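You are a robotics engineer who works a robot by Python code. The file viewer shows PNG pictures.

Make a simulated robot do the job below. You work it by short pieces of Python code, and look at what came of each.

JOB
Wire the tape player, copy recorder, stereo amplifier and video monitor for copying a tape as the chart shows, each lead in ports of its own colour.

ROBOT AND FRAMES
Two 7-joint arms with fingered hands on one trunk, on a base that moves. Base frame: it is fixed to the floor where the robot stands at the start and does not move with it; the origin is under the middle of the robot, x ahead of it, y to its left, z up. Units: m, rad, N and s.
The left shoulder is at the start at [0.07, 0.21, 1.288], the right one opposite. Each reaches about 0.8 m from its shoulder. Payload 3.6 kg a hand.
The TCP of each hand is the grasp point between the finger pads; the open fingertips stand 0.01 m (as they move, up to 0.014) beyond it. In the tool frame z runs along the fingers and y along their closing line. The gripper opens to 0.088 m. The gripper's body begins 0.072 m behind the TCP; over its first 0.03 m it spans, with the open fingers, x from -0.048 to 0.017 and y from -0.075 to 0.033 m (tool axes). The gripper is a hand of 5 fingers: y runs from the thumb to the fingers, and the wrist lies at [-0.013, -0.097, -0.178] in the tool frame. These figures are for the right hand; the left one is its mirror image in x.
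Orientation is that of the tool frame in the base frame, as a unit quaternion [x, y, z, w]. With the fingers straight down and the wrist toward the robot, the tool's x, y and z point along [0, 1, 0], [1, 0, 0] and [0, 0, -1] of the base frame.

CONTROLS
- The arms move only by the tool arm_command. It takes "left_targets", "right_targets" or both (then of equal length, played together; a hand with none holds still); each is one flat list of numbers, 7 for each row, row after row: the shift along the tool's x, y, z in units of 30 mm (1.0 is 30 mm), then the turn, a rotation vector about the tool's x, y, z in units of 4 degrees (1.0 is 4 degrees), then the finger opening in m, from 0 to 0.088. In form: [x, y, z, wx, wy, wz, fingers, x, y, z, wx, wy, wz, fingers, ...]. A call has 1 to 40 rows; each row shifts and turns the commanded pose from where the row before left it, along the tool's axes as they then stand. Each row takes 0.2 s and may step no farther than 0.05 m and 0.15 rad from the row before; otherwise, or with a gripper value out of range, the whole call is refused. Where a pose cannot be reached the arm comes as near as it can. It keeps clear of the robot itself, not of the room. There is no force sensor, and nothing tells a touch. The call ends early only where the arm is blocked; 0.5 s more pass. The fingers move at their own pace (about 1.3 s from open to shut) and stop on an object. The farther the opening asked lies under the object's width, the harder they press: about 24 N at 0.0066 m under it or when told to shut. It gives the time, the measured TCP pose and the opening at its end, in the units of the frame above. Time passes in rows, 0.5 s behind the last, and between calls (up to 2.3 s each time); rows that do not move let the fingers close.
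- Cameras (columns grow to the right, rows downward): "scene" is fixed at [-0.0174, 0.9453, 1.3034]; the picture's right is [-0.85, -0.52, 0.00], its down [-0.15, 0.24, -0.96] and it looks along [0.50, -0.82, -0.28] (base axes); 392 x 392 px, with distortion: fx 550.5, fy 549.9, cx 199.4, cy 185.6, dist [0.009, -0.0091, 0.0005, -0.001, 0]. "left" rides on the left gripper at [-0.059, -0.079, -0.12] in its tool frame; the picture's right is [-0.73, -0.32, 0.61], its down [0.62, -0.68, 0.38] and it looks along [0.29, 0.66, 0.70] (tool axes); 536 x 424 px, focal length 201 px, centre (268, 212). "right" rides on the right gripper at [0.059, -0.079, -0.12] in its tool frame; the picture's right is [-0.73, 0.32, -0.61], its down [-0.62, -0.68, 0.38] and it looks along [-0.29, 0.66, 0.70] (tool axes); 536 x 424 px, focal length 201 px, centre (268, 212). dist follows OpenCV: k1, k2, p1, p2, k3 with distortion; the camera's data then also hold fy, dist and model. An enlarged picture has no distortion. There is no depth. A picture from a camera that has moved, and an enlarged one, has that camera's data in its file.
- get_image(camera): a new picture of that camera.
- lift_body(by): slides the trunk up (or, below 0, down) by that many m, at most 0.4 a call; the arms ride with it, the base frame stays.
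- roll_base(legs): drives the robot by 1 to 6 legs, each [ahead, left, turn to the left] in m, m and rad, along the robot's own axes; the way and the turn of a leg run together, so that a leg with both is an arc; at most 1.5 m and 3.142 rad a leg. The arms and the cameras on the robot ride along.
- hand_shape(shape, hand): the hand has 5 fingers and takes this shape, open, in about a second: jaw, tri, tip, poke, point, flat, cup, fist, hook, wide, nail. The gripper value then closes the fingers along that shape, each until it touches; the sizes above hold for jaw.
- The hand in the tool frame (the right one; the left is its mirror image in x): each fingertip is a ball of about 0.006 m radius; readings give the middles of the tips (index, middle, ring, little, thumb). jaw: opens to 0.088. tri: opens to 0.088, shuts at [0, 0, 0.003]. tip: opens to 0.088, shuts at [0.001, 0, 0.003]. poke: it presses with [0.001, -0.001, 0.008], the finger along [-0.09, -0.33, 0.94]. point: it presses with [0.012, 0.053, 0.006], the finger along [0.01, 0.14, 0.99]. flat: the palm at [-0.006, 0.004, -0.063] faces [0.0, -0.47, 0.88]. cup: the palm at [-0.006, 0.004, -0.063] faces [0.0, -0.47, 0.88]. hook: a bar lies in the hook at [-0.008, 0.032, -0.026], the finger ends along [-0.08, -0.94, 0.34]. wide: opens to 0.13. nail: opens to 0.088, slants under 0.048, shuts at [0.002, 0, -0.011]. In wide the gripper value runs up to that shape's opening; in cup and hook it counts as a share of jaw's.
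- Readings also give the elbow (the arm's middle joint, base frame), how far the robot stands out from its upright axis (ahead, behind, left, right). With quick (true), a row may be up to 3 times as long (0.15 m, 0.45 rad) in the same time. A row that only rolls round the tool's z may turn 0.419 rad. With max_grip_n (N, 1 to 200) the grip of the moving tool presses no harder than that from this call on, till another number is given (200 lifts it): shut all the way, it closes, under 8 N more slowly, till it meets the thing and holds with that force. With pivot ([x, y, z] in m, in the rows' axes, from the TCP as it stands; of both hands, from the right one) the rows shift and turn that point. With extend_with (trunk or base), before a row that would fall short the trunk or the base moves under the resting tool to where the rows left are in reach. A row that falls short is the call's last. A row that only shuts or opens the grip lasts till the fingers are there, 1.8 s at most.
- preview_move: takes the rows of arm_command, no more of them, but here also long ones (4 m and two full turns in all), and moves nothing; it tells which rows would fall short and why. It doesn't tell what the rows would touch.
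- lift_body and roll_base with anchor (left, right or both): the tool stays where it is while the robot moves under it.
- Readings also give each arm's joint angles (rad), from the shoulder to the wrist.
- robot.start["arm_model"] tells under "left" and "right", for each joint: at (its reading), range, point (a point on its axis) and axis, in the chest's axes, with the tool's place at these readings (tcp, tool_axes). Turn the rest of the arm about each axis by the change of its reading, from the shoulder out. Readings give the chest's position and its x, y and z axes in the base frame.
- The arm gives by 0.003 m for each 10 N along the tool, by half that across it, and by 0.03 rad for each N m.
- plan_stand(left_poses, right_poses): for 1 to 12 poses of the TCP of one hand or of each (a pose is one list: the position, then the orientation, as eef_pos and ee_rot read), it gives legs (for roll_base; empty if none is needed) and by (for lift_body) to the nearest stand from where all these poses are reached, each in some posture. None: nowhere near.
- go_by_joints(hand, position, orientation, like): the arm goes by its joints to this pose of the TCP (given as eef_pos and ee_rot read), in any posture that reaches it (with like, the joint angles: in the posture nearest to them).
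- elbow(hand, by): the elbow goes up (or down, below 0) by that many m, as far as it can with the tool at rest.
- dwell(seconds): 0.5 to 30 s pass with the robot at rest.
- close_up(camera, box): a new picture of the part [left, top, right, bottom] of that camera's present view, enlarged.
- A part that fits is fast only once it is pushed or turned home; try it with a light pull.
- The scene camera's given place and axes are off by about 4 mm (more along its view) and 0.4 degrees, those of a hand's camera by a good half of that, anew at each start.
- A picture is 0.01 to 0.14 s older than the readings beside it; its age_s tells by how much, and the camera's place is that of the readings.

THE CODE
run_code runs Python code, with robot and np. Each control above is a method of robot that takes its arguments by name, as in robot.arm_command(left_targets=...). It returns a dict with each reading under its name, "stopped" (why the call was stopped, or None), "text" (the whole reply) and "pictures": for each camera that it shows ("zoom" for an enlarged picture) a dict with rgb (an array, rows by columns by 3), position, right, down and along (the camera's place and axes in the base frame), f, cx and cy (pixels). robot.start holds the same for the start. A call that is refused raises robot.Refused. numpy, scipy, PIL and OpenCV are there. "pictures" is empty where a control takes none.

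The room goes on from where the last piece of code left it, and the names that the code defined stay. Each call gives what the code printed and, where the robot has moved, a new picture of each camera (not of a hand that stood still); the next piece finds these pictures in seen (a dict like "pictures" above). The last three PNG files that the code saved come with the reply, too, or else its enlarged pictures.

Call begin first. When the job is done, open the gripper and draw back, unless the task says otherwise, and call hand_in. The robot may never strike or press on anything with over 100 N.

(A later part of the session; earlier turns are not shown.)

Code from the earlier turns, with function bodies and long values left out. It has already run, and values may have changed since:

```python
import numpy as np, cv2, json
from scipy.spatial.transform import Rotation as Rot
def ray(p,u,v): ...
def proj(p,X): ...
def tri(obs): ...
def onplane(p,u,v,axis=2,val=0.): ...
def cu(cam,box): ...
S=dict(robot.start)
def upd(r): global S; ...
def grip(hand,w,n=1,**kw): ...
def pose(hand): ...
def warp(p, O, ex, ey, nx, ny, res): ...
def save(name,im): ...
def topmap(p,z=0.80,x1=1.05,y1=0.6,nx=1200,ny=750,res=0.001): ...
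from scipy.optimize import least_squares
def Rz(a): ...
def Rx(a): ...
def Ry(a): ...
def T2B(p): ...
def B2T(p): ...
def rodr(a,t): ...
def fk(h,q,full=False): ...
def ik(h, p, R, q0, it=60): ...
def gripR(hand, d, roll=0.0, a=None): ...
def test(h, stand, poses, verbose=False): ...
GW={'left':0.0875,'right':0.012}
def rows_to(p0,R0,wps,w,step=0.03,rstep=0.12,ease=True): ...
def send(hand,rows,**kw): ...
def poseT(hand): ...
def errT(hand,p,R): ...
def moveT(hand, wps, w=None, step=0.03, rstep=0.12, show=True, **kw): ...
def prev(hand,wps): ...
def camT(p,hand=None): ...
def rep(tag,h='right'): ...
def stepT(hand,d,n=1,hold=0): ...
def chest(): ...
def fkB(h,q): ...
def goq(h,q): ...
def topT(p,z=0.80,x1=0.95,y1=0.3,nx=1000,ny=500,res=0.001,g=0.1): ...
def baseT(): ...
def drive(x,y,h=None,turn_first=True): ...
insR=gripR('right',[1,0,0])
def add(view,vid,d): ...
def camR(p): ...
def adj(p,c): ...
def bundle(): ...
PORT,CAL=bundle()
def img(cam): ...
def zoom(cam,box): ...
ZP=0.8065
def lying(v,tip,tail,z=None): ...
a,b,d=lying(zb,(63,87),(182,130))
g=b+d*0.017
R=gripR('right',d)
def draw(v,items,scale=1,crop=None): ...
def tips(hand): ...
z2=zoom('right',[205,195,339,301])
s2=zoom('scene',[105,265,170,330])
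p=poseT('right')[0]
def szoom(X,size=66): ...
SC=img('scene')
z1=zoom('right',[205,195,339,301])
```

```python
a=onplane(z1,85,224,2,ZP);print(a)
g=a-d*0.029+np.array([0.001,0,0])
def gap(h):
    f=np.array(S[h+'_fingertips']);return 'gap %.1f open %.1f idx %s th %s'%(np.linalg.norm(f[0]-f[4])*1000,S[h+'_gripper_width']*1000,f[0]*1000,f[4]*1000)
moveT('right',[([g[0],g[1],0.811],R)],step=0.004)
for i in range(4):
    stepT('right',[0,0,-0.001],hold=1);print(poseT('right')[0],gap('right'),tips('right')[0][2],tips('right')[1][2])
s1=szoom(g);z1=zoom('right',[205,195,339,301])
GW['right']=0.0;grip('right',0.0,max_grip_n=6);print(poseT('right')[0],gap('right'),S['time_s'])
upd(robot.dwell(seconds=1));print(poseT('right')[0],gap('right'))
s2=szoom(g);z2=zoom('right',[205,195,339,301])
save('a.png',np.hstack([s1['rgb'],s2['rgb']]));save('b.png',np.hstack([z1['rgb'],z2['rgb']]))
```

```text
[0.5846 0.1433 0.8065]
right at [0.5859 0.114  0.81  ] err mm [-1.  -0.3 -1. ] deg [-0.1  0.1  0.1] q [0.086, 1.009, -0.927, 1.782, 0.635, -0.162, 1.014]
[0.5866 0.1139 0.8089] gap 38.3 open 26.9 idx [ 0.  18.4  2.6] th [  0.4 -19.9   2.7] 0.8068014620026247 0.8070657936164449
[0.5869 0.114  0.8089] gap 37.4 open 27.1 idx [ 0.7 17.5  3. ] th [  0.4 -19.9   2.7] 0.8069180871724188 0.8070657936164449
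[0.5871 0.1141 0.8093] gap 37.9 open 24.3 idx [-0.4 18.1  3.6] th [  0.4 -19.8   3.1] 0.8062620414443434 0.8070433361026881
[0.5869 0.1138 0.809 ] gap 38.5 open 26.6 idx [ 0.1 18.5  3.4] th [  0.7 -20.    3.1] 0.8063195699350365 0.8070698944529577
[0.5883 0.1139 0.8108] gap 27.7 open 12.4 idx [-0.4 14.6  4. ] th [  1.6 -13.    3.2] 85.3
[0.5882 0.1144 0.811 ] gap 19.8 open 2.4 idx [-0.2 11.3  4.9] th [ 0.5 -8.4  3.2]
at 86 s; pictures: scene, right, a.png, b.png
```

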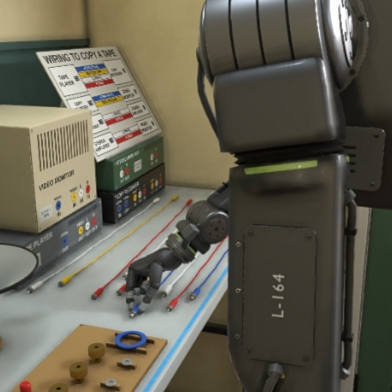

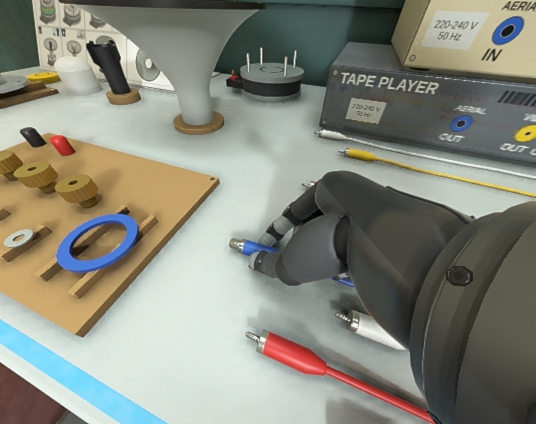

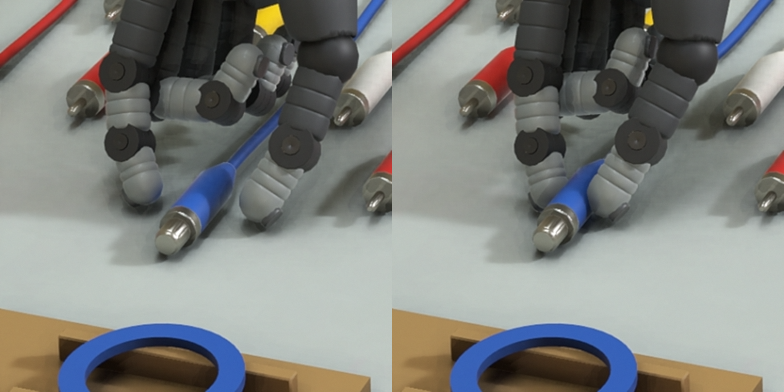

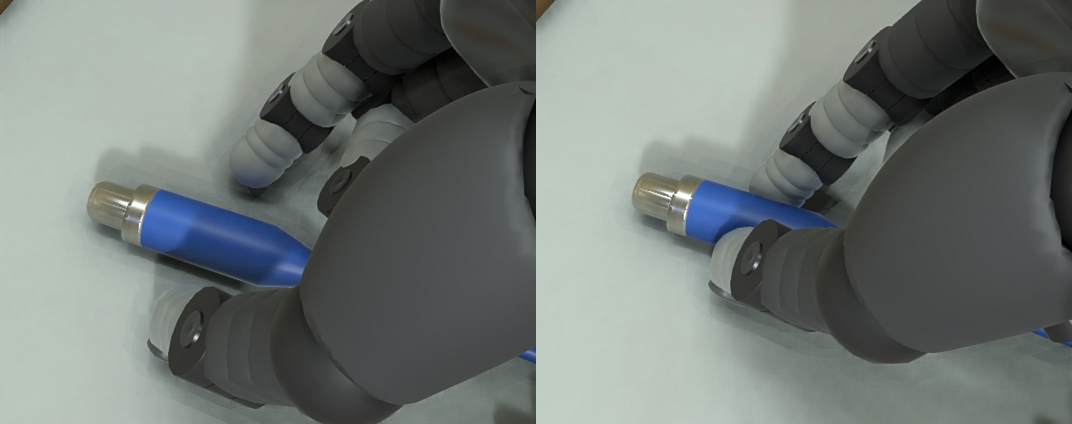

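```python
stepT('right',[0,0,0.028],n=4,hold=2);print(poseT('right')[0],gap('right'))
upd(robot.dwell(seconds=1));print(poseT('right')[0],gap('right'))
HB=[205,195,339,301]
s1=szoom(poseT('right')[0]);z1=zoom('right',HB)
def both(z,s,items=[],name='a.png'):
    A=draw(z,items);B=draw(s,items);B=np.pad(B,((0,A.shape[0]-B.shape[0]),(0,0),(0,0)));save(name,np.hstack([A,B]))
def balls(h): return [('ball',t,0.006) for t in tips(h)]
both(z1,s1,balls('right'))
```

```text
[0.5872 0.1139 0.834 ] gap 19.8 open 4.0 idx [ 0.9 11.4  3.5] th [ 0.5 -8.4  3.2]
[0.5873 0.1139 0.8339] gap 19.8 open 4.0 idx [ 0.9 11.4  3.5] th [ 0.5 -8.4  3.2]
at 89 s; pictures: scene, right, a.png
```

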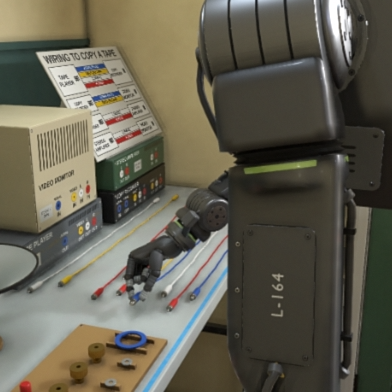

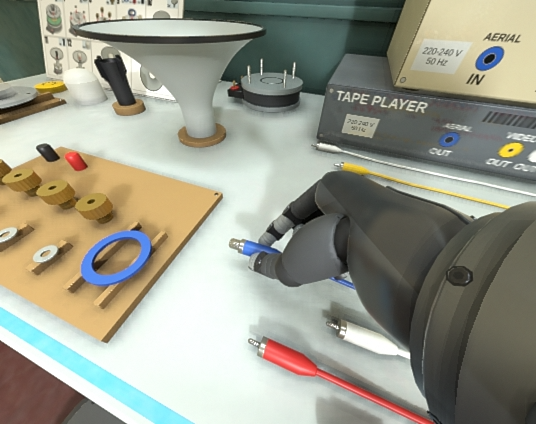

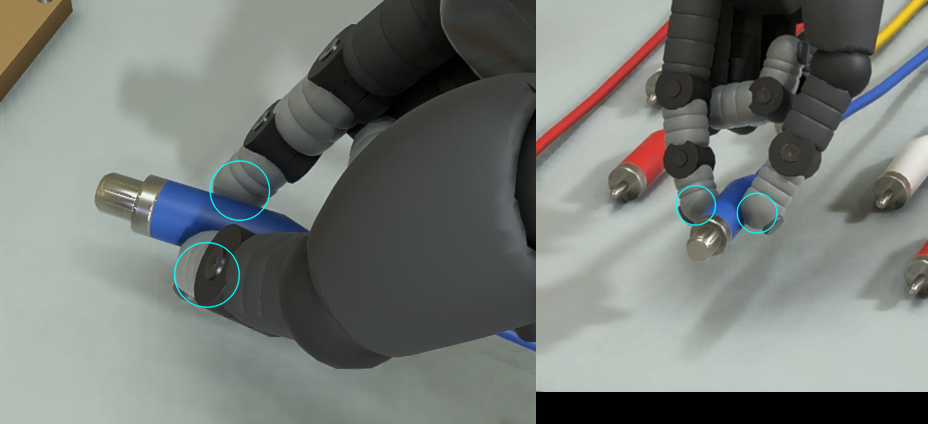

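```python
X,e=tri([(z1,101,191),(s1,161,250)]);print(X,e,'mid',np.mean(tips('right'),0))
ims=[]
for F in(10,14):
    grip('right',0.0,n=2,max_grip_n=F);upd(robot.dwell(seconds=1.5));print(F,poseT('right')[0],gap('right'))
    s2=szoom(poseT('right')[0]);z2=zoom('right',HB);ims.append(np.hstack([z2['rgb'][100:340,60:360],s2['rgb'][80:320,80:320]]))
save('a.png',np.vstack([np.hstack([z1['rgb'][100:340,60:360],s1['rgb'][80:320,80:320]])]+ims))
```

```text
[0.5866 0.1425 0.8319] [0.0009, 0.0009] mid [0.5887 0.1166 0.8317]
10 [0.5872 0.114  0.8339] gap 18.3 open 4.7 idx [-0.2 10.9  3.8] th [ 0.1 -7.4  2.8]
14 [0.5872 0.114  0.8338] gap 17.4 open 2.6 idx [ 0.6 10.   3.3] th [ 0.1 -7.4  2.8]
at 93 s; pictures: scene, a.png
```

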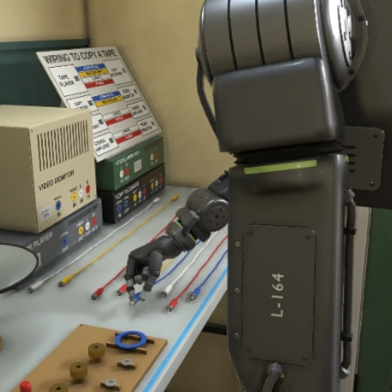

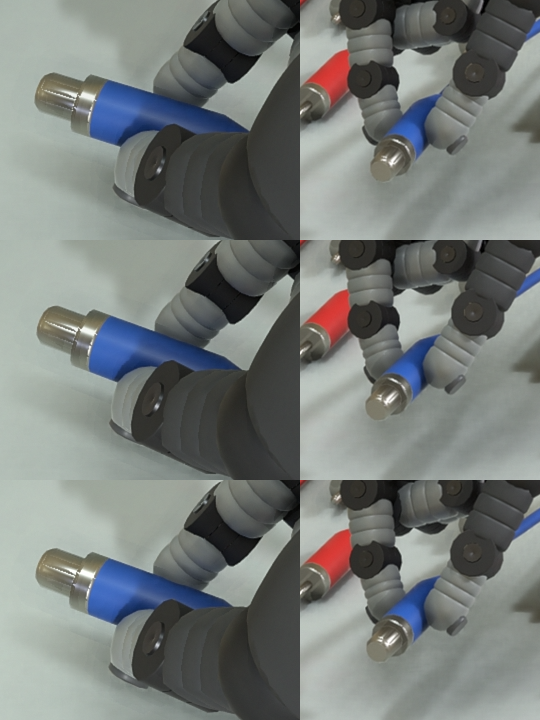

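```python
tgt=PORT['tp_A'].copy()
wp=[([0.60,0.10,0.87],R),([0.68,0.02,0.87],gripR('right',[0.7,0.7,0])),([0.76,-0.056,0.85],insR),([0.79,-0.056,0.843],insR)]
prev('right',wp)
moveT('right',wp,step=0.02,rstep=0.1)
upd(robot.dwell(seconds=1));print(gap('right'))
HB2=[150,175,284,281]
z1=zoom('right',HB2);s1=szoom(tgt+[-0.02,0,0])
both(z1,s1,[('pt',tgt)])
```

```text
every row is in reach
right fingertips at the last pose, as now bent (base frame): [[0.788, 0.108, 0.839], [0.748, 0.111, 0.877], [0.733, 0.11, 0.873], [0.723, 0.108, 0.87], [0.784, 0.125, 0.841]]
right at [ 0.7895 -0.0563  0.8413] err mm [-0.5 -0.3 -1.7] deg [0.3 0.2 0.1] q [0.262, 0.22, -0.145, 1.328, -0.543, -1.107, 2.082]
gap 7.3 open 1.3 idx [1.6 5.9 3.6] th [ 1.4 -0.8  0.8]
at 99 s; pictures: scene, right, a.png
```

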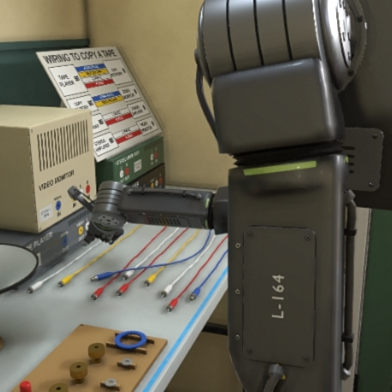

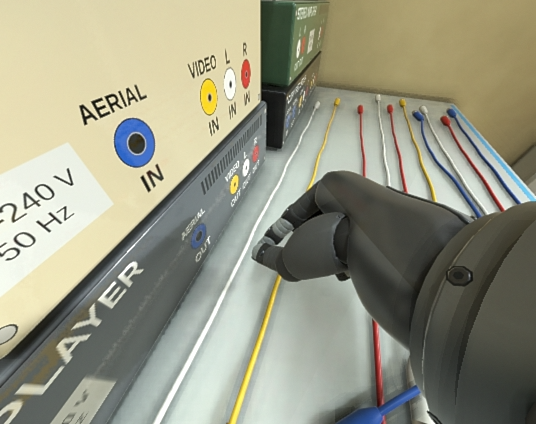

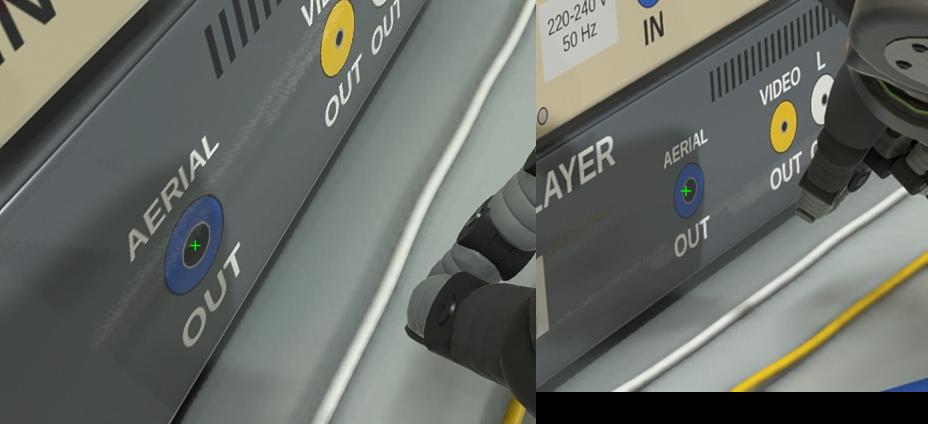

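```python
s1=zoom('scene',[50,170,130,250])
v=img('right');print('cam',v['position'],onplane(v,380,412,2,0.81),onplane(v,418,392,2,0.81))
save('b.png',draw(s1,[('pt',v['position']),('line',[[0.845,v['position'][1],0.9],[0.845,v['position'][1],1.0]]),('line',[v['position'],[0.845,v['position'][1],v['position'][2]]])],2))
GW['right']=0.026;grip('right',0.026)
moveT('right',[([0.75,-0.05,0.87],insR),([0.68,-0.01,0.89],gripR('right',[0.7,0.7,0]))])
upd(robot.dwell(seconds=0.5))
v=img('right');save('a.png',topT(v,ZP,0.9,0.25,700,500,0.0008,0.05))
```

```text
cam [0.7633 0.0201 0.9755] [0.6949 0.0022 0.81  ] [ 0.6719 -0.015   0.81  ]
right at [ 0.6803 -0.0106  0.8919] err mm [ 0.3 -0.6  1.9] deg [-0.4 -0.1 -0.2] q [-0.223, 0.733, -0.171, 1.955, 0.112, -0.78, 1.625]
at 103 s; pictures: scene, right, b.png, a.png
```

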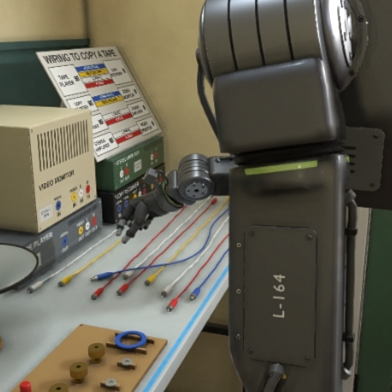

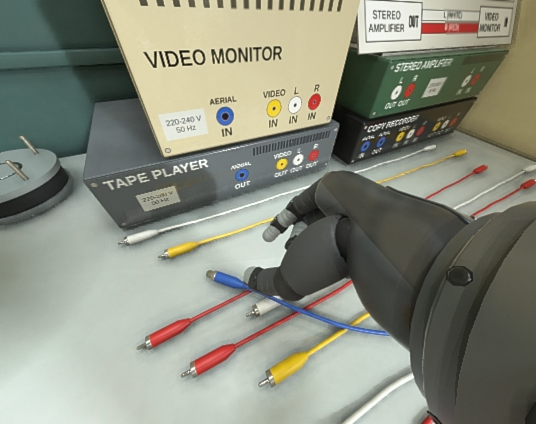

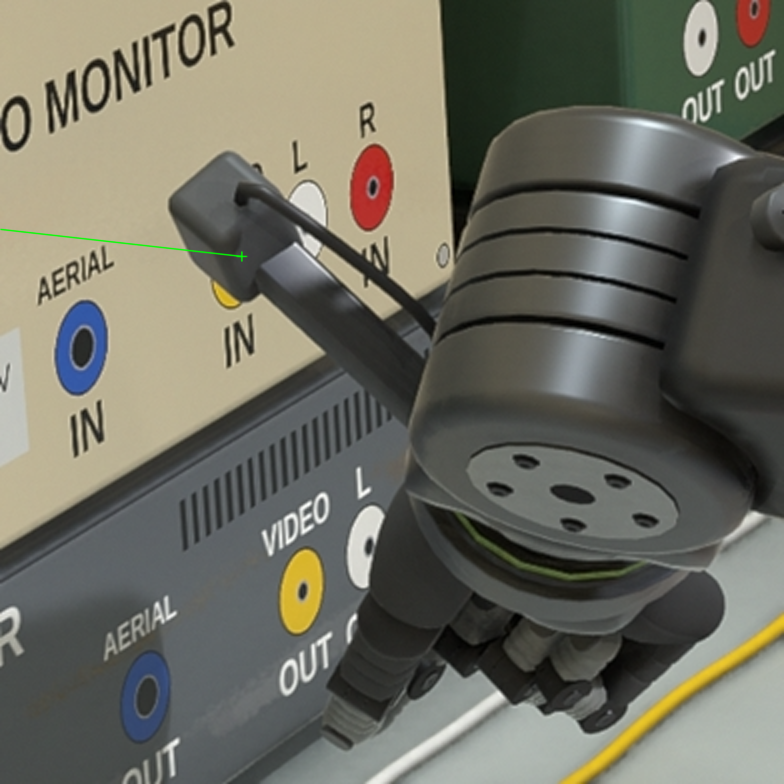

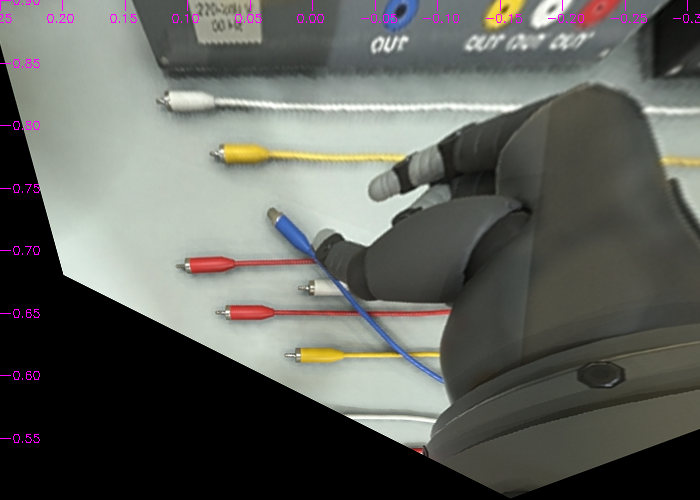

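```python
a=np.array([0.733,0.034,ZP]);b=np.array([0.698,0.002,ZP]);d=(a-b)/np.linalg.norm(a-b)
g=a-d*0.029;R=gripR('right',d)
moveT('right',[([g[0],g[1],0.85],R),([g[0],g[1],0.825],R)],step=0.015)
upd(robot.dwell(seconds=0.5))
z1=zoom('right',HB);s1=szoom(g)
both(z1,s1,[('aer',a,d)])
```

```text
right at [0.7104 0.0152 0.8234] err mm [-1.2  0.8 -1.6] deg [0.2 0.2 0.4] q [-0.084, 0.524, -0.26, 1.67, -0.04, -0.67, 1.607]
at 105 s; pictures: scene, right, a.png
```

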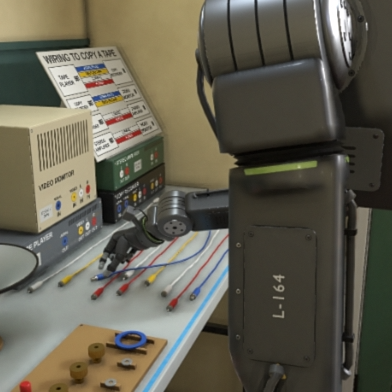

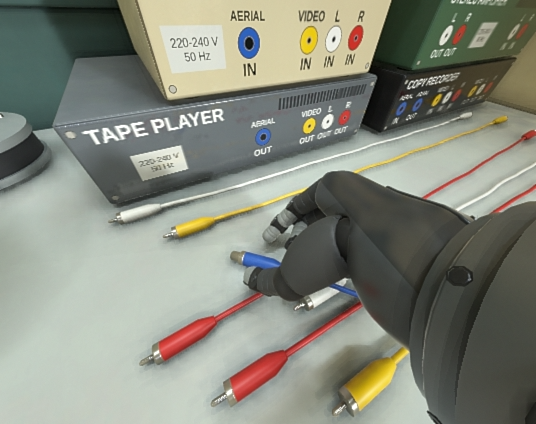

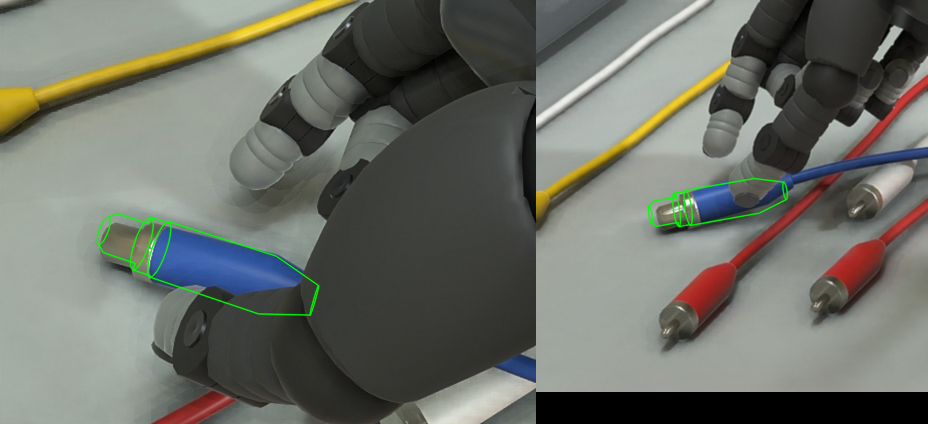

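```python
def goto(hand,p,R=None,step=0.01,tol=0.0012,it=2,rstep=0.1):
    p=np.array(p,float)
    if R is None: R=poseT(hand)[1]
    moveT(hand,[(p,R)],step=step,show=False,rstep=rstep)
    for i in range(it):
        e,er=errT(hand,p,R)
        if np.linalg.norm(e)<tol or np.linalg.norm(e)>0.008: break
        stepT(hand,-0.7*e,hold=1)
    e,er=errT(hand,p,R);print(hand,'at',poseT(hand)[0],'err',np.round(e*1000,1),np.round(np.degrees(er),1),S[hand+'_joint angles'])
ALPHA=np.radians(32)
a=onplane(z1,104,235,2,0.8055);print(a)
g=a-d*0.028;R=gripR('right',d)
GW['right']=0.024
goto('right',[g[0],g[1],0.816],R)
stepT('right',[0,0,0.8085-poseT('right')[0][2]],n=3,hold=1);print(poseT('right')[0],gap('right'))
GW['right']=0;grip('right',0.0,max_grip_n=8);upd(robot.dwell(seconds=1));print(poseT('right')[0],gap('right'))
def snap(h='right',box=None):
    z=zoom(h,box or HB);s=szoom(poseT(h)[0]);return z,s
def strip(L,name='a.png',cols=2):
    T=[np.hstack([z['rgb'][100:340,40:340],s['rgb'][76:316,76:316]]) for z,s in L]
    while len(T)%cols: T.append(T[0]*0)
    save(name,np.vstack([np.hstack(T[i:i+cols]) for i in range(0,len(T),cols)]))
L=[snap()]
stepT('right',[0,0,0.02],n=4,hold=2);print(poseT('right')[0],gap('right'));L.append(snap())
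upd(robot.dwell(seconds=4));print(gap('right'));L.append(snap())
upd(robot.dwell(seconds=6));print(gap('right'));L.append(snap())
strip(L)
```

```text
[0.7325 0.0341 0.8055]
right at [0.7109 0.0144 0.8161] err [-0.9 -0.9  0.1] [ 0.2 -0.3 -0.1] [-0.037, 0.529, -0.312, 1.663, -0.066, -0.785, 1.599]
[0.711  0.0147 0.811 ] gap 37.3 open 22.9 idx [ 0.2 18.3  2.9] th [  0.  -19.    3.5]
[0.7118 0.0155 0.8103] gap 19.2 open 7.8 idx [-0.1  8.5  2.8] th [  1.5 -10.6   1.9]
[0.7129 0.0146 0.8295] gap 19.2 open 7.8 idx [-0.1  8.5  2.8] th [  1.5 -10.6   1.9]
gap 19.8 open 6.3 idx [-0.1  8.5  2.8] th [  1.4 -11.2   2.7]
gap 19.8 open 6.3 idx [-0.1  8.5  2.8] th [  1.4 -11.2   2.7]
at 122 s; pictures: scene, right, a.png
```

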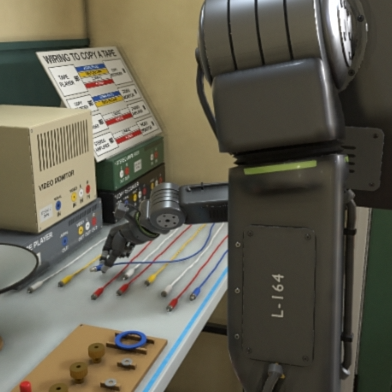

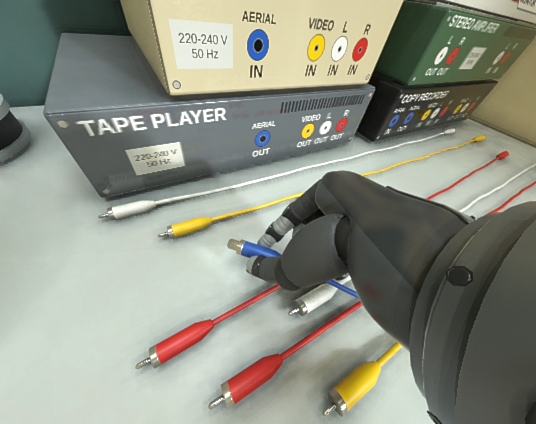

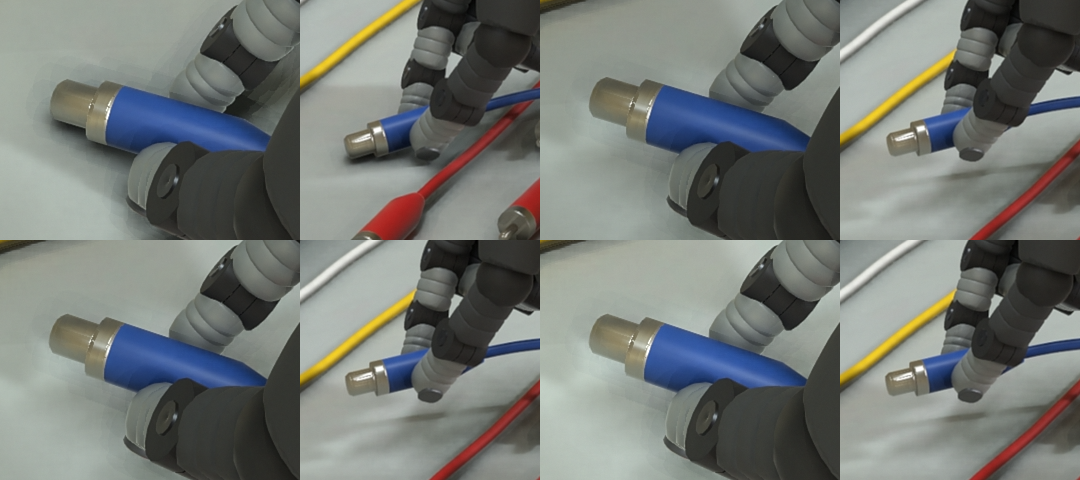

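```python
def dirv(deg): return np.array([np.cos(np.radians(deg)),np.sin(np.radians(deg)),0])
L=[]
for p,ang in(([0.725,0.0,0.842],32),([0.745,-0.02,0.842],21),([0.765,-0.04,0.842],10),([0.785,-0.056,0.842],0)):
    moveT('right',[(p,gripR('right',dirv(ang)))],step=0.008,rstep=0.05);print(gap('right'));L.append(snap())
    if S['right_gripper_width']<0.002: break
strip(L)
```

```text
right at [ 0.7245 -0.0014  0.8426] err mm [-0.5 -1.4  0.6] deg [-0.1  0.2  0.1] q [-0.007, 0.456, -0.243, 1.709, -0.152, -0.969, 1.66]
gap 19.8 open 6.3 idx [-0.1  8.5  2.8] th [  1.4 -11.2   2.7]
right at [ 0.7452 -0.0182  0.8417] err mm [ 0.2  1.8 -0.3] deg [-0.2 -0.3 -0.3] q [0.072, 0.349, -0.202, 1.609, -0.295, -1.058, 1.763]
gap 19.8 open 6.3 idx [-0.1  8.5  2.8] th [  1.4 -11.2   2.7]
right at [ 0.7636 -0.0413  0.842 ] err mm [-1.4 -1.3  0. ] deg [0.1 0.2 0.2] q [0.171, 0.29, -0.175, 1.489, -0.387, -1.14, 1.869]
gap 19.8 open 6.3 idx [-0.1  8.5  2.8] th [  1.4 -11.2   2.7]
right at [ 0.7848 -0.0549  0.8423] err mm [-0.2  1.1  0.3] deg [0.2 0.2 0. ] q [0.293, 0.22, -0.147, 1.325, -0.489, -1.204, 1.979]
gap 19.4 open 6.3 idx [0.9 8.2 2.9] th [  1.4 -11.2   2.7]
at 129 s; pictures: scene, right, a.png
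```

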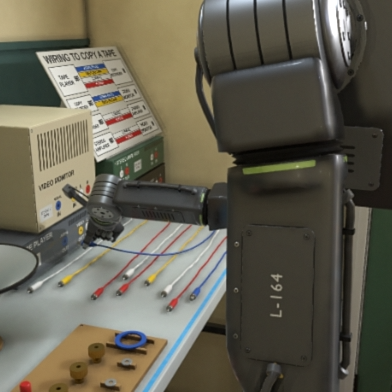

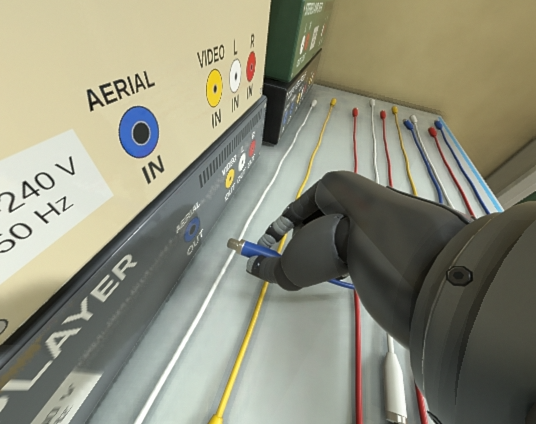

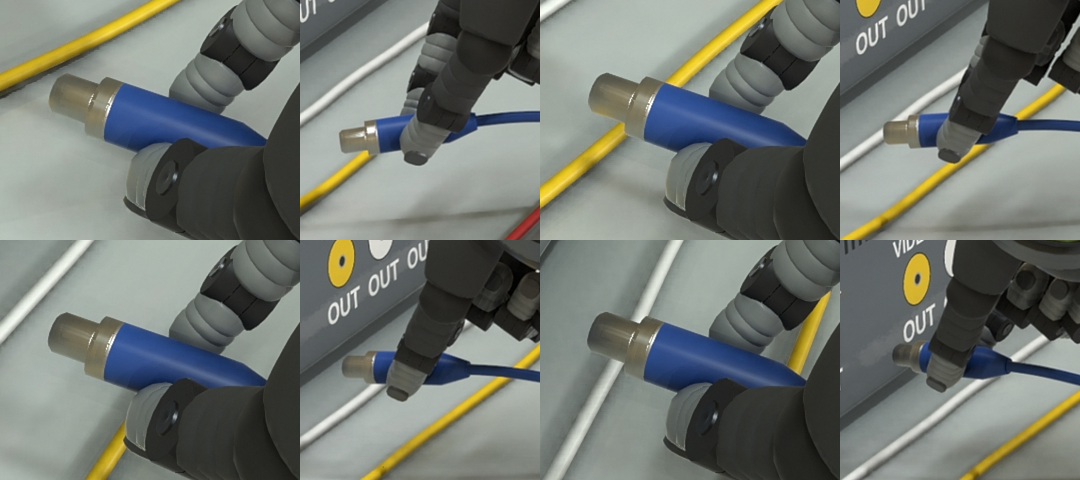

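```python
z1=zoom('right',[175,200,289,290]);s1=szoom(tgt+[-0.035,0,0])
save('a.png',z1['rgb']);save('b.png',draw(s1,[],2))
```

```text
at 129 s; pictures: a.png, b.png
```

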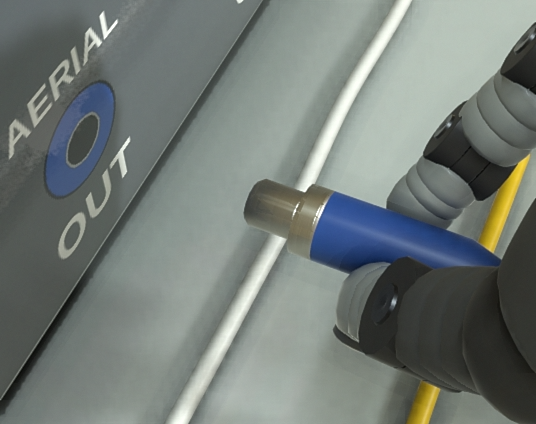

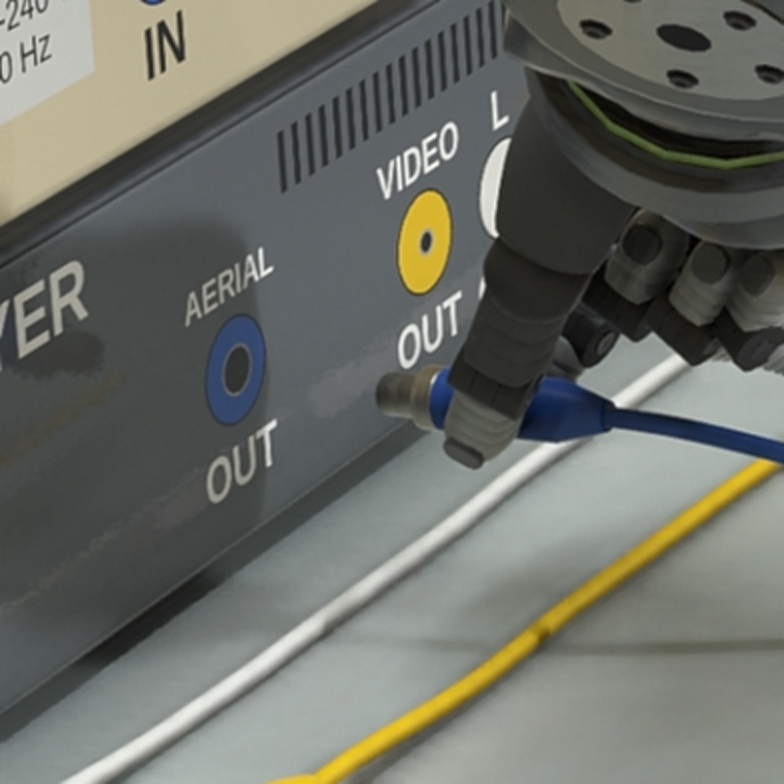

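```python
def fitplug(obs,tip0,d0,wd=0.15):
    # obs: (view,'c',s,(u,v)) axis point s behind the tip; (view,'e',r,(u,v)) outline point of radius r
    e1=np.cross(d0,[0,0,1.]);e1/=np.linalg.norm(e1);e2=np.cross(e1,d0)
    def un(x):
        d=d0+x[3]*e1+x[4]*e2;return tip0+x[:3],d/np.linalg.norm(d)
    def f(x):
        t,d=un(x);r=[]
        for v,k,s,uv in obs:
            o,rr=ray(v,*uv);w=1/0.0003 if 'hand' in v else 1/0.0005
            if k=='c': q=t-d*s-o;r+=list(w*(q-(q@rr)*rr))
            else: n=np.cross(rr,d);r.append(w*(abs((t-o)@n)/np.linalg.norm(n)-s))
        return np.r_[r,x[3:]/wd,x[:3]/0.02]
    s=least_squares(f,np.zeros(5),x_scale=[.001]*3+[.03]*2);t,d=un(s.x)
    print('tip',t,'yaw %.1f pitch %.1f'%(np.degrees(np.arctan2(d[1],d[0])),np.degrees(np.arcsin(d[2]))),'maxres %.1f'%np.abs(s.fun[:-5]).max());return t,d
def h2(u,v,k=2): return ((u+0.5)/k-0.5,(v+0.5)/k-0.5)
def regist(v,X,uv):
    # turn the view a little so that X falls on uv
    q=dict(v);o,r=ray(v,*uv);w=X-o;w/=np.linalg.norm(w);M=Rot.from_rotvec(np.cross(r,w)).as_matrix()
    for k in('right','down','along'): q[k]=M@v[k]
    return q
print(tri([(z1,83,140),(s1,*h2(237,369))]),tgt)
zz=regist(z1,tgt,(83,140));ss=regist(s1,tgt,h2(237,369))
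p,R=poseT('right')
t,dd=fitplug([(zz,'c',0,(255,202)),(zz,'c',0.013,(322,225.5)),(zz,'e',0.006,(335,192)),(zz,'e',0.006,(440,228)),(zz,'e',0.006,(312,260)),(zz,'e',0.006,(350,273)),(ss,'c',0,h2(384,395)),(ss,'c',0.047,h2(610,414))],p+[0.029,0,0],dirv(0))
print('offset to port',(tgt-t)*1000, 'mid',np.mean(tips('right'),0))
both(zz,ss,[('aer',t,dd),('pt',tgt)])
```

```text
(array([ 0.8442, -0.0561,  0.8401]), [0.0002, 0.0002]) [ 0.8454 -0.0556  0.8399]
tip [ 0.8144 -0.057   0.8382] yaw -0.1 pitch -3.1 maxres 1.2
offset to port [31.0391  1.4364  1.707 ] mid [ 0.7873 -0.0534  0.8405]
at 129 s; pictures: a.png
```

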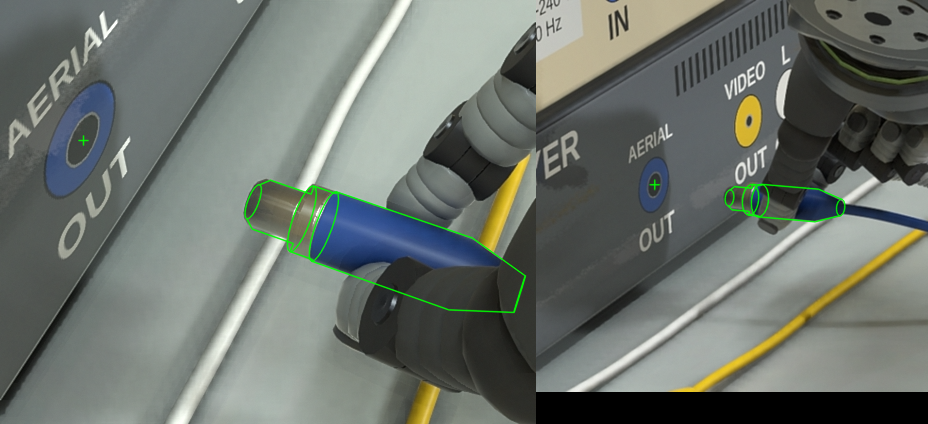

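```python
HOLD={}
def sethold(h,t,dd,v):
    p,R=v['tcp'];HOLD[h]=(R.T@(t-p),R.T@dd)
def plugnow(h):
    p,R=poseT(h);return p+R@HOLD[h][0],R@HOLD[h][1]
def aim(h,X,dwant):
    p,R=poseT(h);t,dd=plugnow(h);R1=Rot.from_rotvec(np.cross(dd,dwant)).as_matrix()@R
    return np.array(X)-R1@HOLD[h][0],R1
sethold('right',t,dd,z1)
NRM=dirv(0.3)
p1,R1=aim('right',tgt-NRM*0.004,NRM)
goto('right',p1,R1,step=0.006,tol=0.0008)
upd(robot.dwell(seconds=0.5))
def hz(h,X,w=90):
    v=img(h);u=np.round(proj(v,X));hh=int(w*424/536/2+0.5)
    return zoom(h,[u[0]-w//2,u[1]-hh,u[0]+w//2,u[1]+hh])
def look(h,kind,tgt,over=True,name='a.png'):
    t,dd=plugnow(h);z=hz(h,t-dd*0.008);s=szoom(tgt+[-0.02,0,0])
    it=[('pt',t,(255,0,255)),('pt',tgt)] if over else []
    A=draw(z,it);B=draw(s,it,2,(70,90,338,302));save(name,np.hstack([A,B]));print('pred off',np.round((tgt-t)*1000,1),gap(h));return z,s
def sp(u,v): return ((u-536+0.5)/2-0.5+70,(v+0.5)/2-0.5+90)
z1,s1=look('right','aer',tgt)
```

```text
right at [ 0.8116 -0.0537  0.841 ] err [-0.  -0.  -1.4] [ 0.  -0.4 -0.3] [0.363, 0.199, -0.154, 1.206, -0.534, -1.115, 2.046]
pred off [4.2 0.3 1.4] gap 19.4 open 6.3 idx [0.9 8.2 2.9] th [  1.4 -11.2   2.7]
at 132 s; pictures: scene, right, a.png
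```

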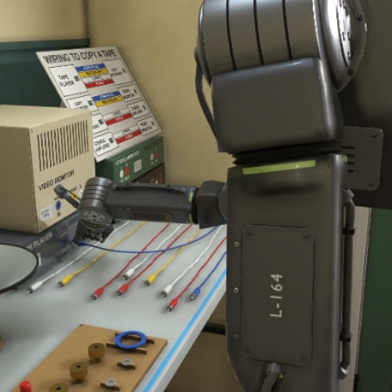

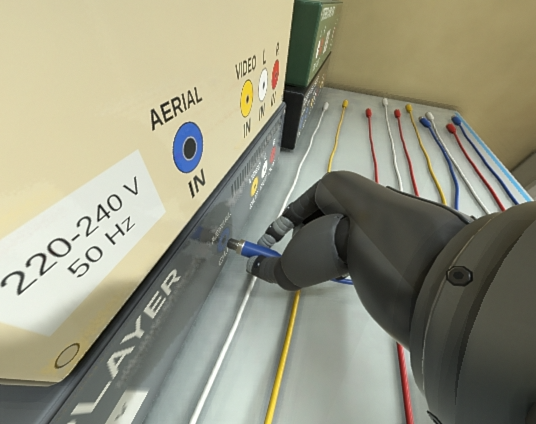

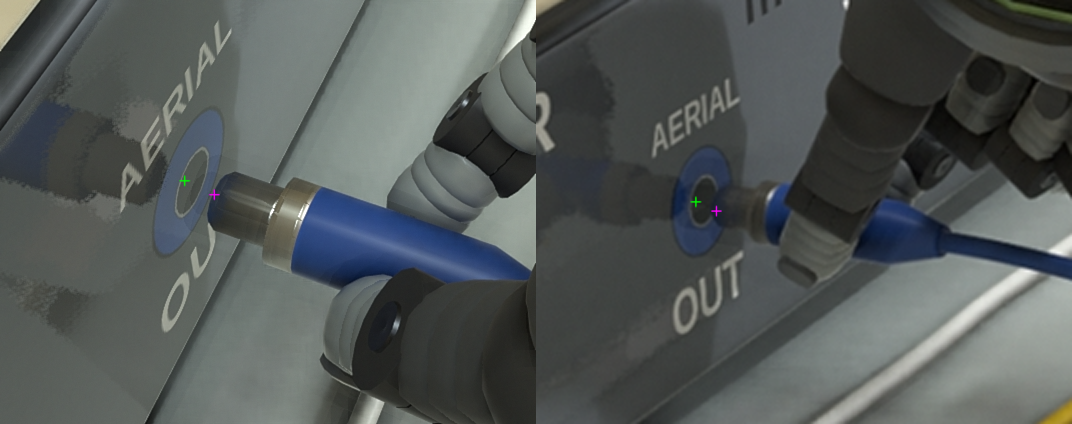

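```python
def off(z,s,port_h,tip_h,port_s,tip_s):
    A,e1=tri([(z,*port_h),(s,*sp(*port_s))]);B,e2=tri([(z,*tip_h),(s,*sp(*tip_s))]);print('port',A,e1,'tip',B,e2,'offset mm',np.round((A-B)*1000,1));return A-B
o=off(z1,s1,(191,182),(222,199),(703,202),(724,210))
stepT('right',[0.001,o[1]*0.8,o[2]*0.8],hold=2);print((tgt-plugnow('right')[0])*1000)
for i in range(3):
    stepT('right',NRM*0.003,n=2,hold=1);print((tgt-plugnow('right')[0])*1000,gap('right'))
z1,s1=look('right','aer',tgt)
```

```text
port [ 0.8443 -0.0559  0.8398] [0.0003, 0.0003] tip [ 0.8395 -0.0554  0.839 ] [0.0002, 0.0002] offset mm [ 4.8 -0.5  0.8]
[4.1672 0.2852 1.5264]
[-0.0753  1.0795 -0.249 ] gap 19.4 open 6.3 idx [0.9 8.2 2.9] th [  1.4 -11.2   2.7]
[-0.998   1.9537  0.1696] gap 19.4 open 6.2 idx [0.9 8.2 2.9] th [  1.4 -11.2   2.7]
[-3.54   -1.167  -0.9304] gap 18.8 open 4.7 idx [1.2 9.6 3.5] th [ 1.1 -9.2  2.4]
pred off [-3.5 -1.2 -0.9] gap 18.8 open 4.7 idx [1.2 9.6 3.5] th [ 1.1 -9.2  2.4]
at 136 s; pictures: scene, right, a.png
```

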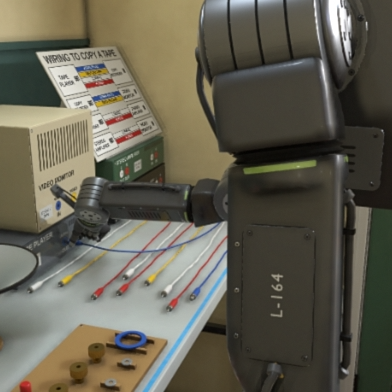

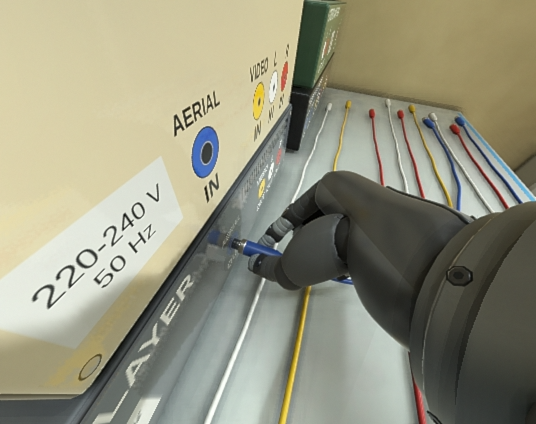

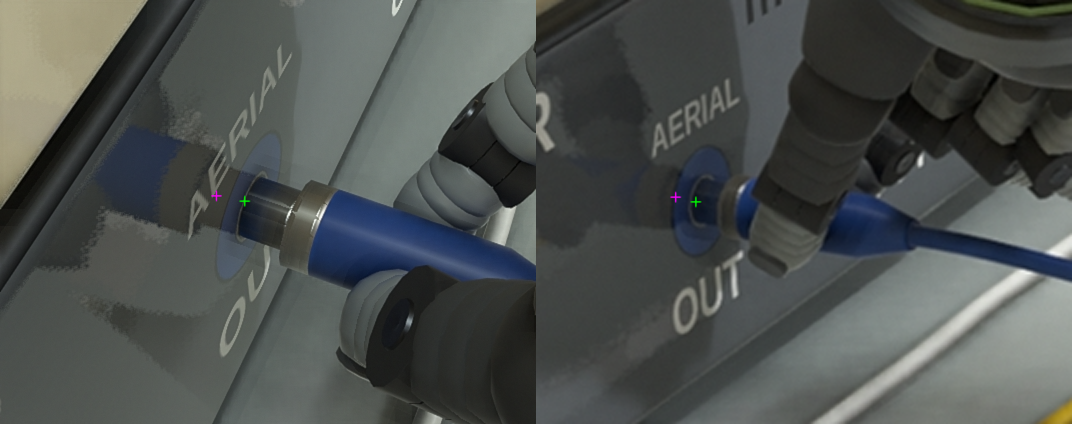

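```python
for i in range(2):
    stepT('right',NRM*0.002,n=1,hold=2);print((tgt-plugnow('right')[0])*1000,gap('right'))
z1,s1=look('right','aer',tgt)
```

```text
[-4.2209  0.8296  1.2696] gap 19.7 open 6.0 idx [1.2 9.6 3.5] th [  0.2 -10.    1.9]
[-6.6683  0.9202  0.969 ] gap 19.2 open 6.0 idx [1.2 9.6 3.5] th [ 0.2 -9.6  2.7]
pred off [-6.7  0.9  1. ] gap 19.2 open 6.0 idx [1.2 9.6 3.5] th [ 0.2 -9.6  2.7]
at 137 s; pictures: scene, a.png
```

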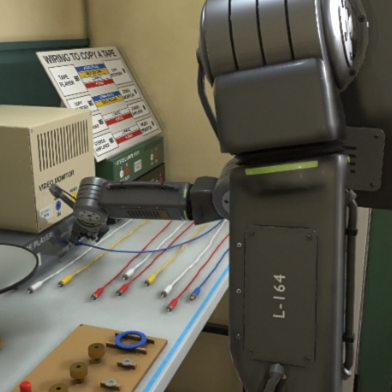

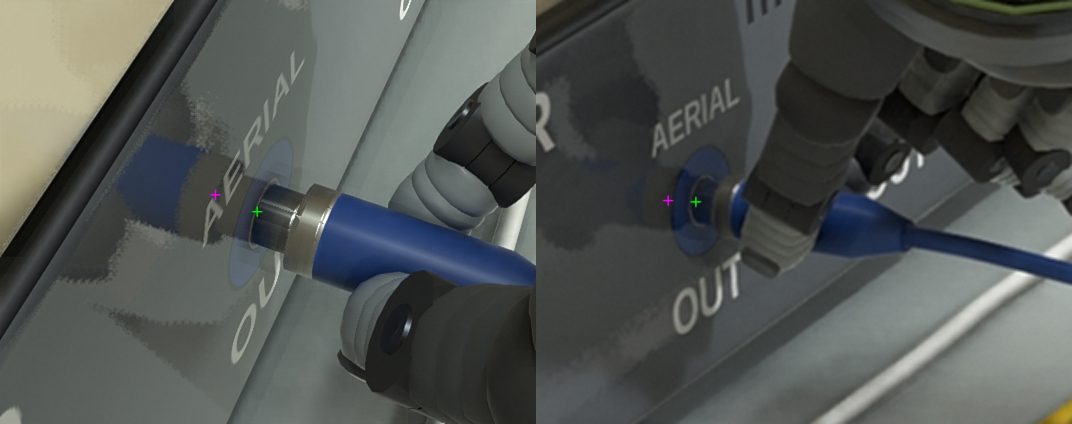

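```python
for i in range(3):
    stepT('right',NRM*0.002,n=1,hold=2);print((tgt-plugnow('right')[0])*1000,gap('right'))
z1,s1=look('right','aer',tgt)
```

```text
[-7.1686  0.027   1.9849] gap 19.2 open 4.3 idx [1.2 9.6 3.5] th [ 0.2 -9.6  2.7]
[-9.3489 -0.1005  1.4849] gap 19.2 open 6.6 idx [1.2 9.6 3.5] th [ 0.2 -9.6  2.7]
[-11.0516   0.0752   0.8849] gap 18.3 open 6.6 idx [0.4 8.3 3.2] th [ 0.8 -9.9  1.9]
pred off [-11.1   0.1   0.9] gap 18.3 open 6.6 idx [0.4 8.3 3.2] th [ 0.8 -9.9  1.9]
at 140 s; pictures: scene, right, a.png
```

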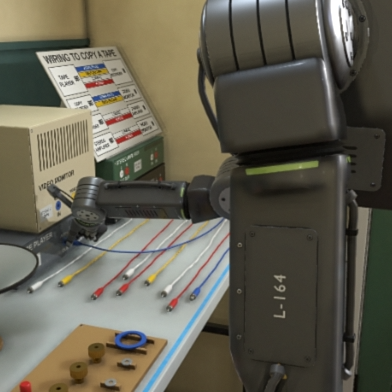

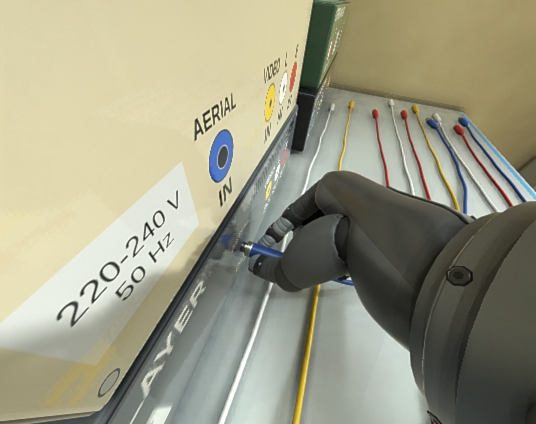

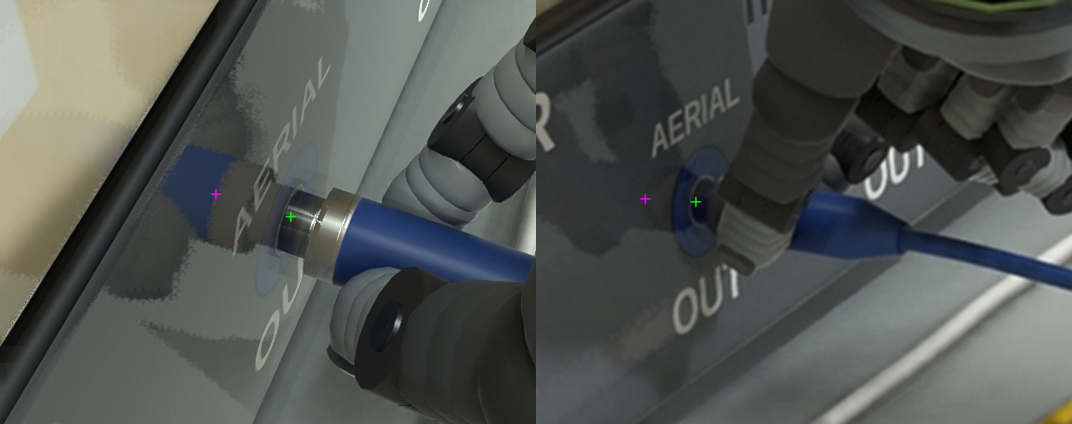

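```python
grip('right',0.0,n=2,max_grip_n=16);print((tgt-plugnow('right')[0])*1000,gap('right'))
for i in range(2):
    stepT('right',NRM*0.0015+[0,0,0.0004],n=1,hold=2);print((tgt-plugnow('right')[0])*1000,gap('right'))
z1,s1=look('right','aer',tgt)
```

```text
[-12.1392   0.6724   1.6855] gap 17.3 open 5.5 idx [1.1 8.1 2.7] th [ 0.7 -9.2  1.7]
[-12.5403   0.7424   0.7696] gap 17.3 open 5.5 idx [1.1 8.1 2.7] th [ 0.7 -9.2  1.7]
[-15.3634   0.5054  -0.3742] gap 17.3 open 5.5 idx [1.1 8.1 2.7] th [ 0.7 -9.2  1.7]
pred off [-15.4   0.5  -0.4] gap 17.3 open 5.5 idx [1.1 8.1 2.7] th [ 0.7 -9.2  1.7]
at 142 s; pictures: scene, right, a.png
```

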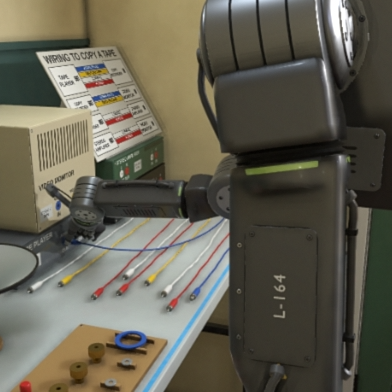

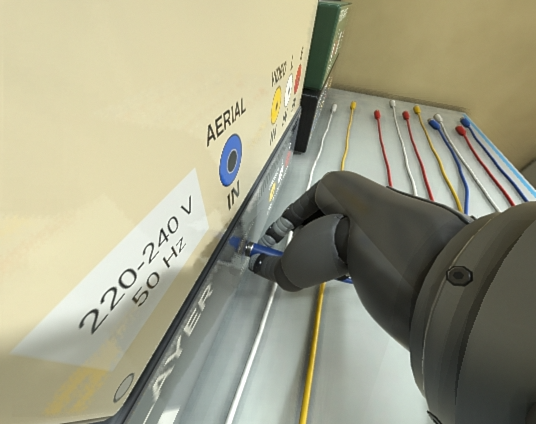

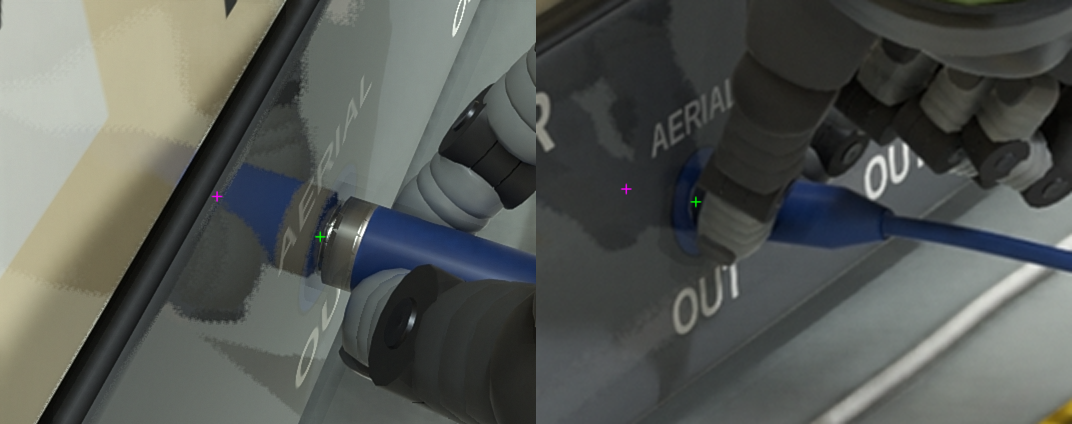

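```python
stepT('right',NRM*0.0012+[0,0,-0.001],n=1,hold=2);print((tgt-plugnow('right')[0])*1000,gap('right'))
stepT('right',NRM*0.0013,n=1,hold=2);print((tgt-plugnow('right')[0])*1000,gap('right'))
z1,s1=look('right','aer',tgt,over=False)
```

```text
[-15.8616   1.0266   1.0258] gap 17.3 open 5.5 idx [1.1 8.1 2.7] th [ 0.7 -9.2  1.7]
[-16.252    1.1139   1.3258] gap 17.3 open 5.5 idx [1.1 8.1 2.7] th [ 0.7 -9.2  1.7]
pred off [-16.3   1.1   1.3] gap 17.3 open 5.5 idx [1.1 8.1 2.7] th [ 0.7 -9.2  1.7]
at 143 s; pictures: scene, a.png
```

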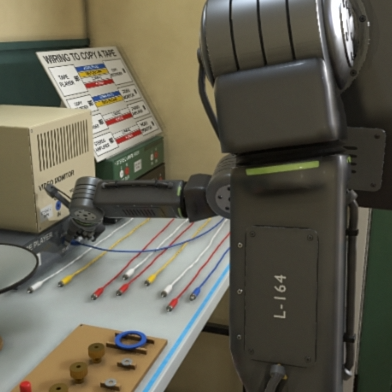

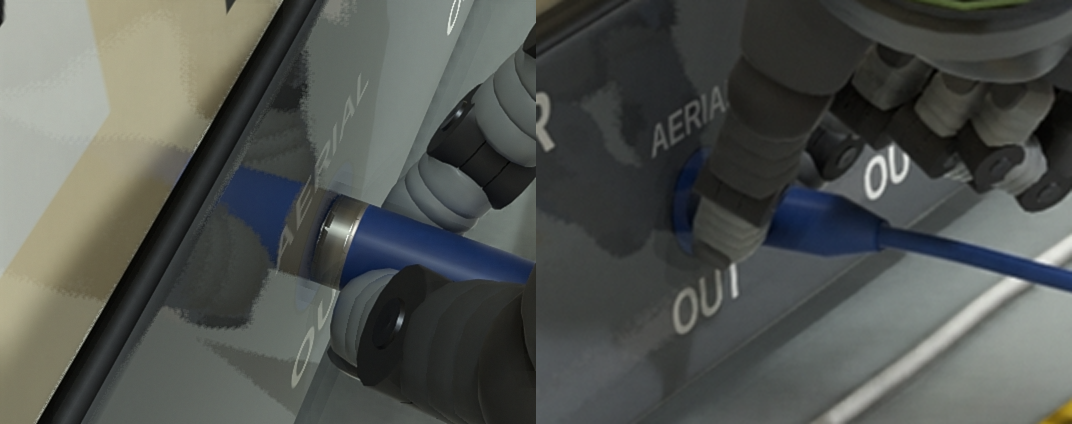

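```python
stepT('right',NRM*0.0015,n=1,hold=2);print((tgt-plugnow('right')[0])*1000,gap('right'))
stepT('right',-NRM*0.005,n=2,hold=1);print((tgt-plugnow('right')[0])*1000,gap('right'))
GW['right']=0.022;grip('right',0.022);print((tgt-plugnow('right')[0])*1000,gap('right'))
stepT('right',[-0.02,0,0.025],n=4,hold=2)
z1=hz('right',tgt+[-0.015,0,0]);s1=szoom(tgt+[-0.02,0,0])
def pair(z,s,it=[],name='a.png'): save(name,np.hstack([draw(z,it),draw(s,it,2,(70,90,338,302))]))
pair(z1,s1)
```

```text
[-16.2313   0.2895   1.6258] gap 17.3 open 5.5 idx [1.1 8.1 2.7] th [ 0.7 -9.2  1.7]
[-16.4566   0.1832   0.3696] gap 16.6 open 5.4 idx [0.7 8.  4.6] th [ 2.8 -8.3  2.1]
[-18.0696  -0.0602   1.4116] gap 34.2 open 24.2 idx [ 0.4 17.3  3.4] th [  0.2 -16.9   1.8]
at 148 s; pictures: scene, right, a.png
```

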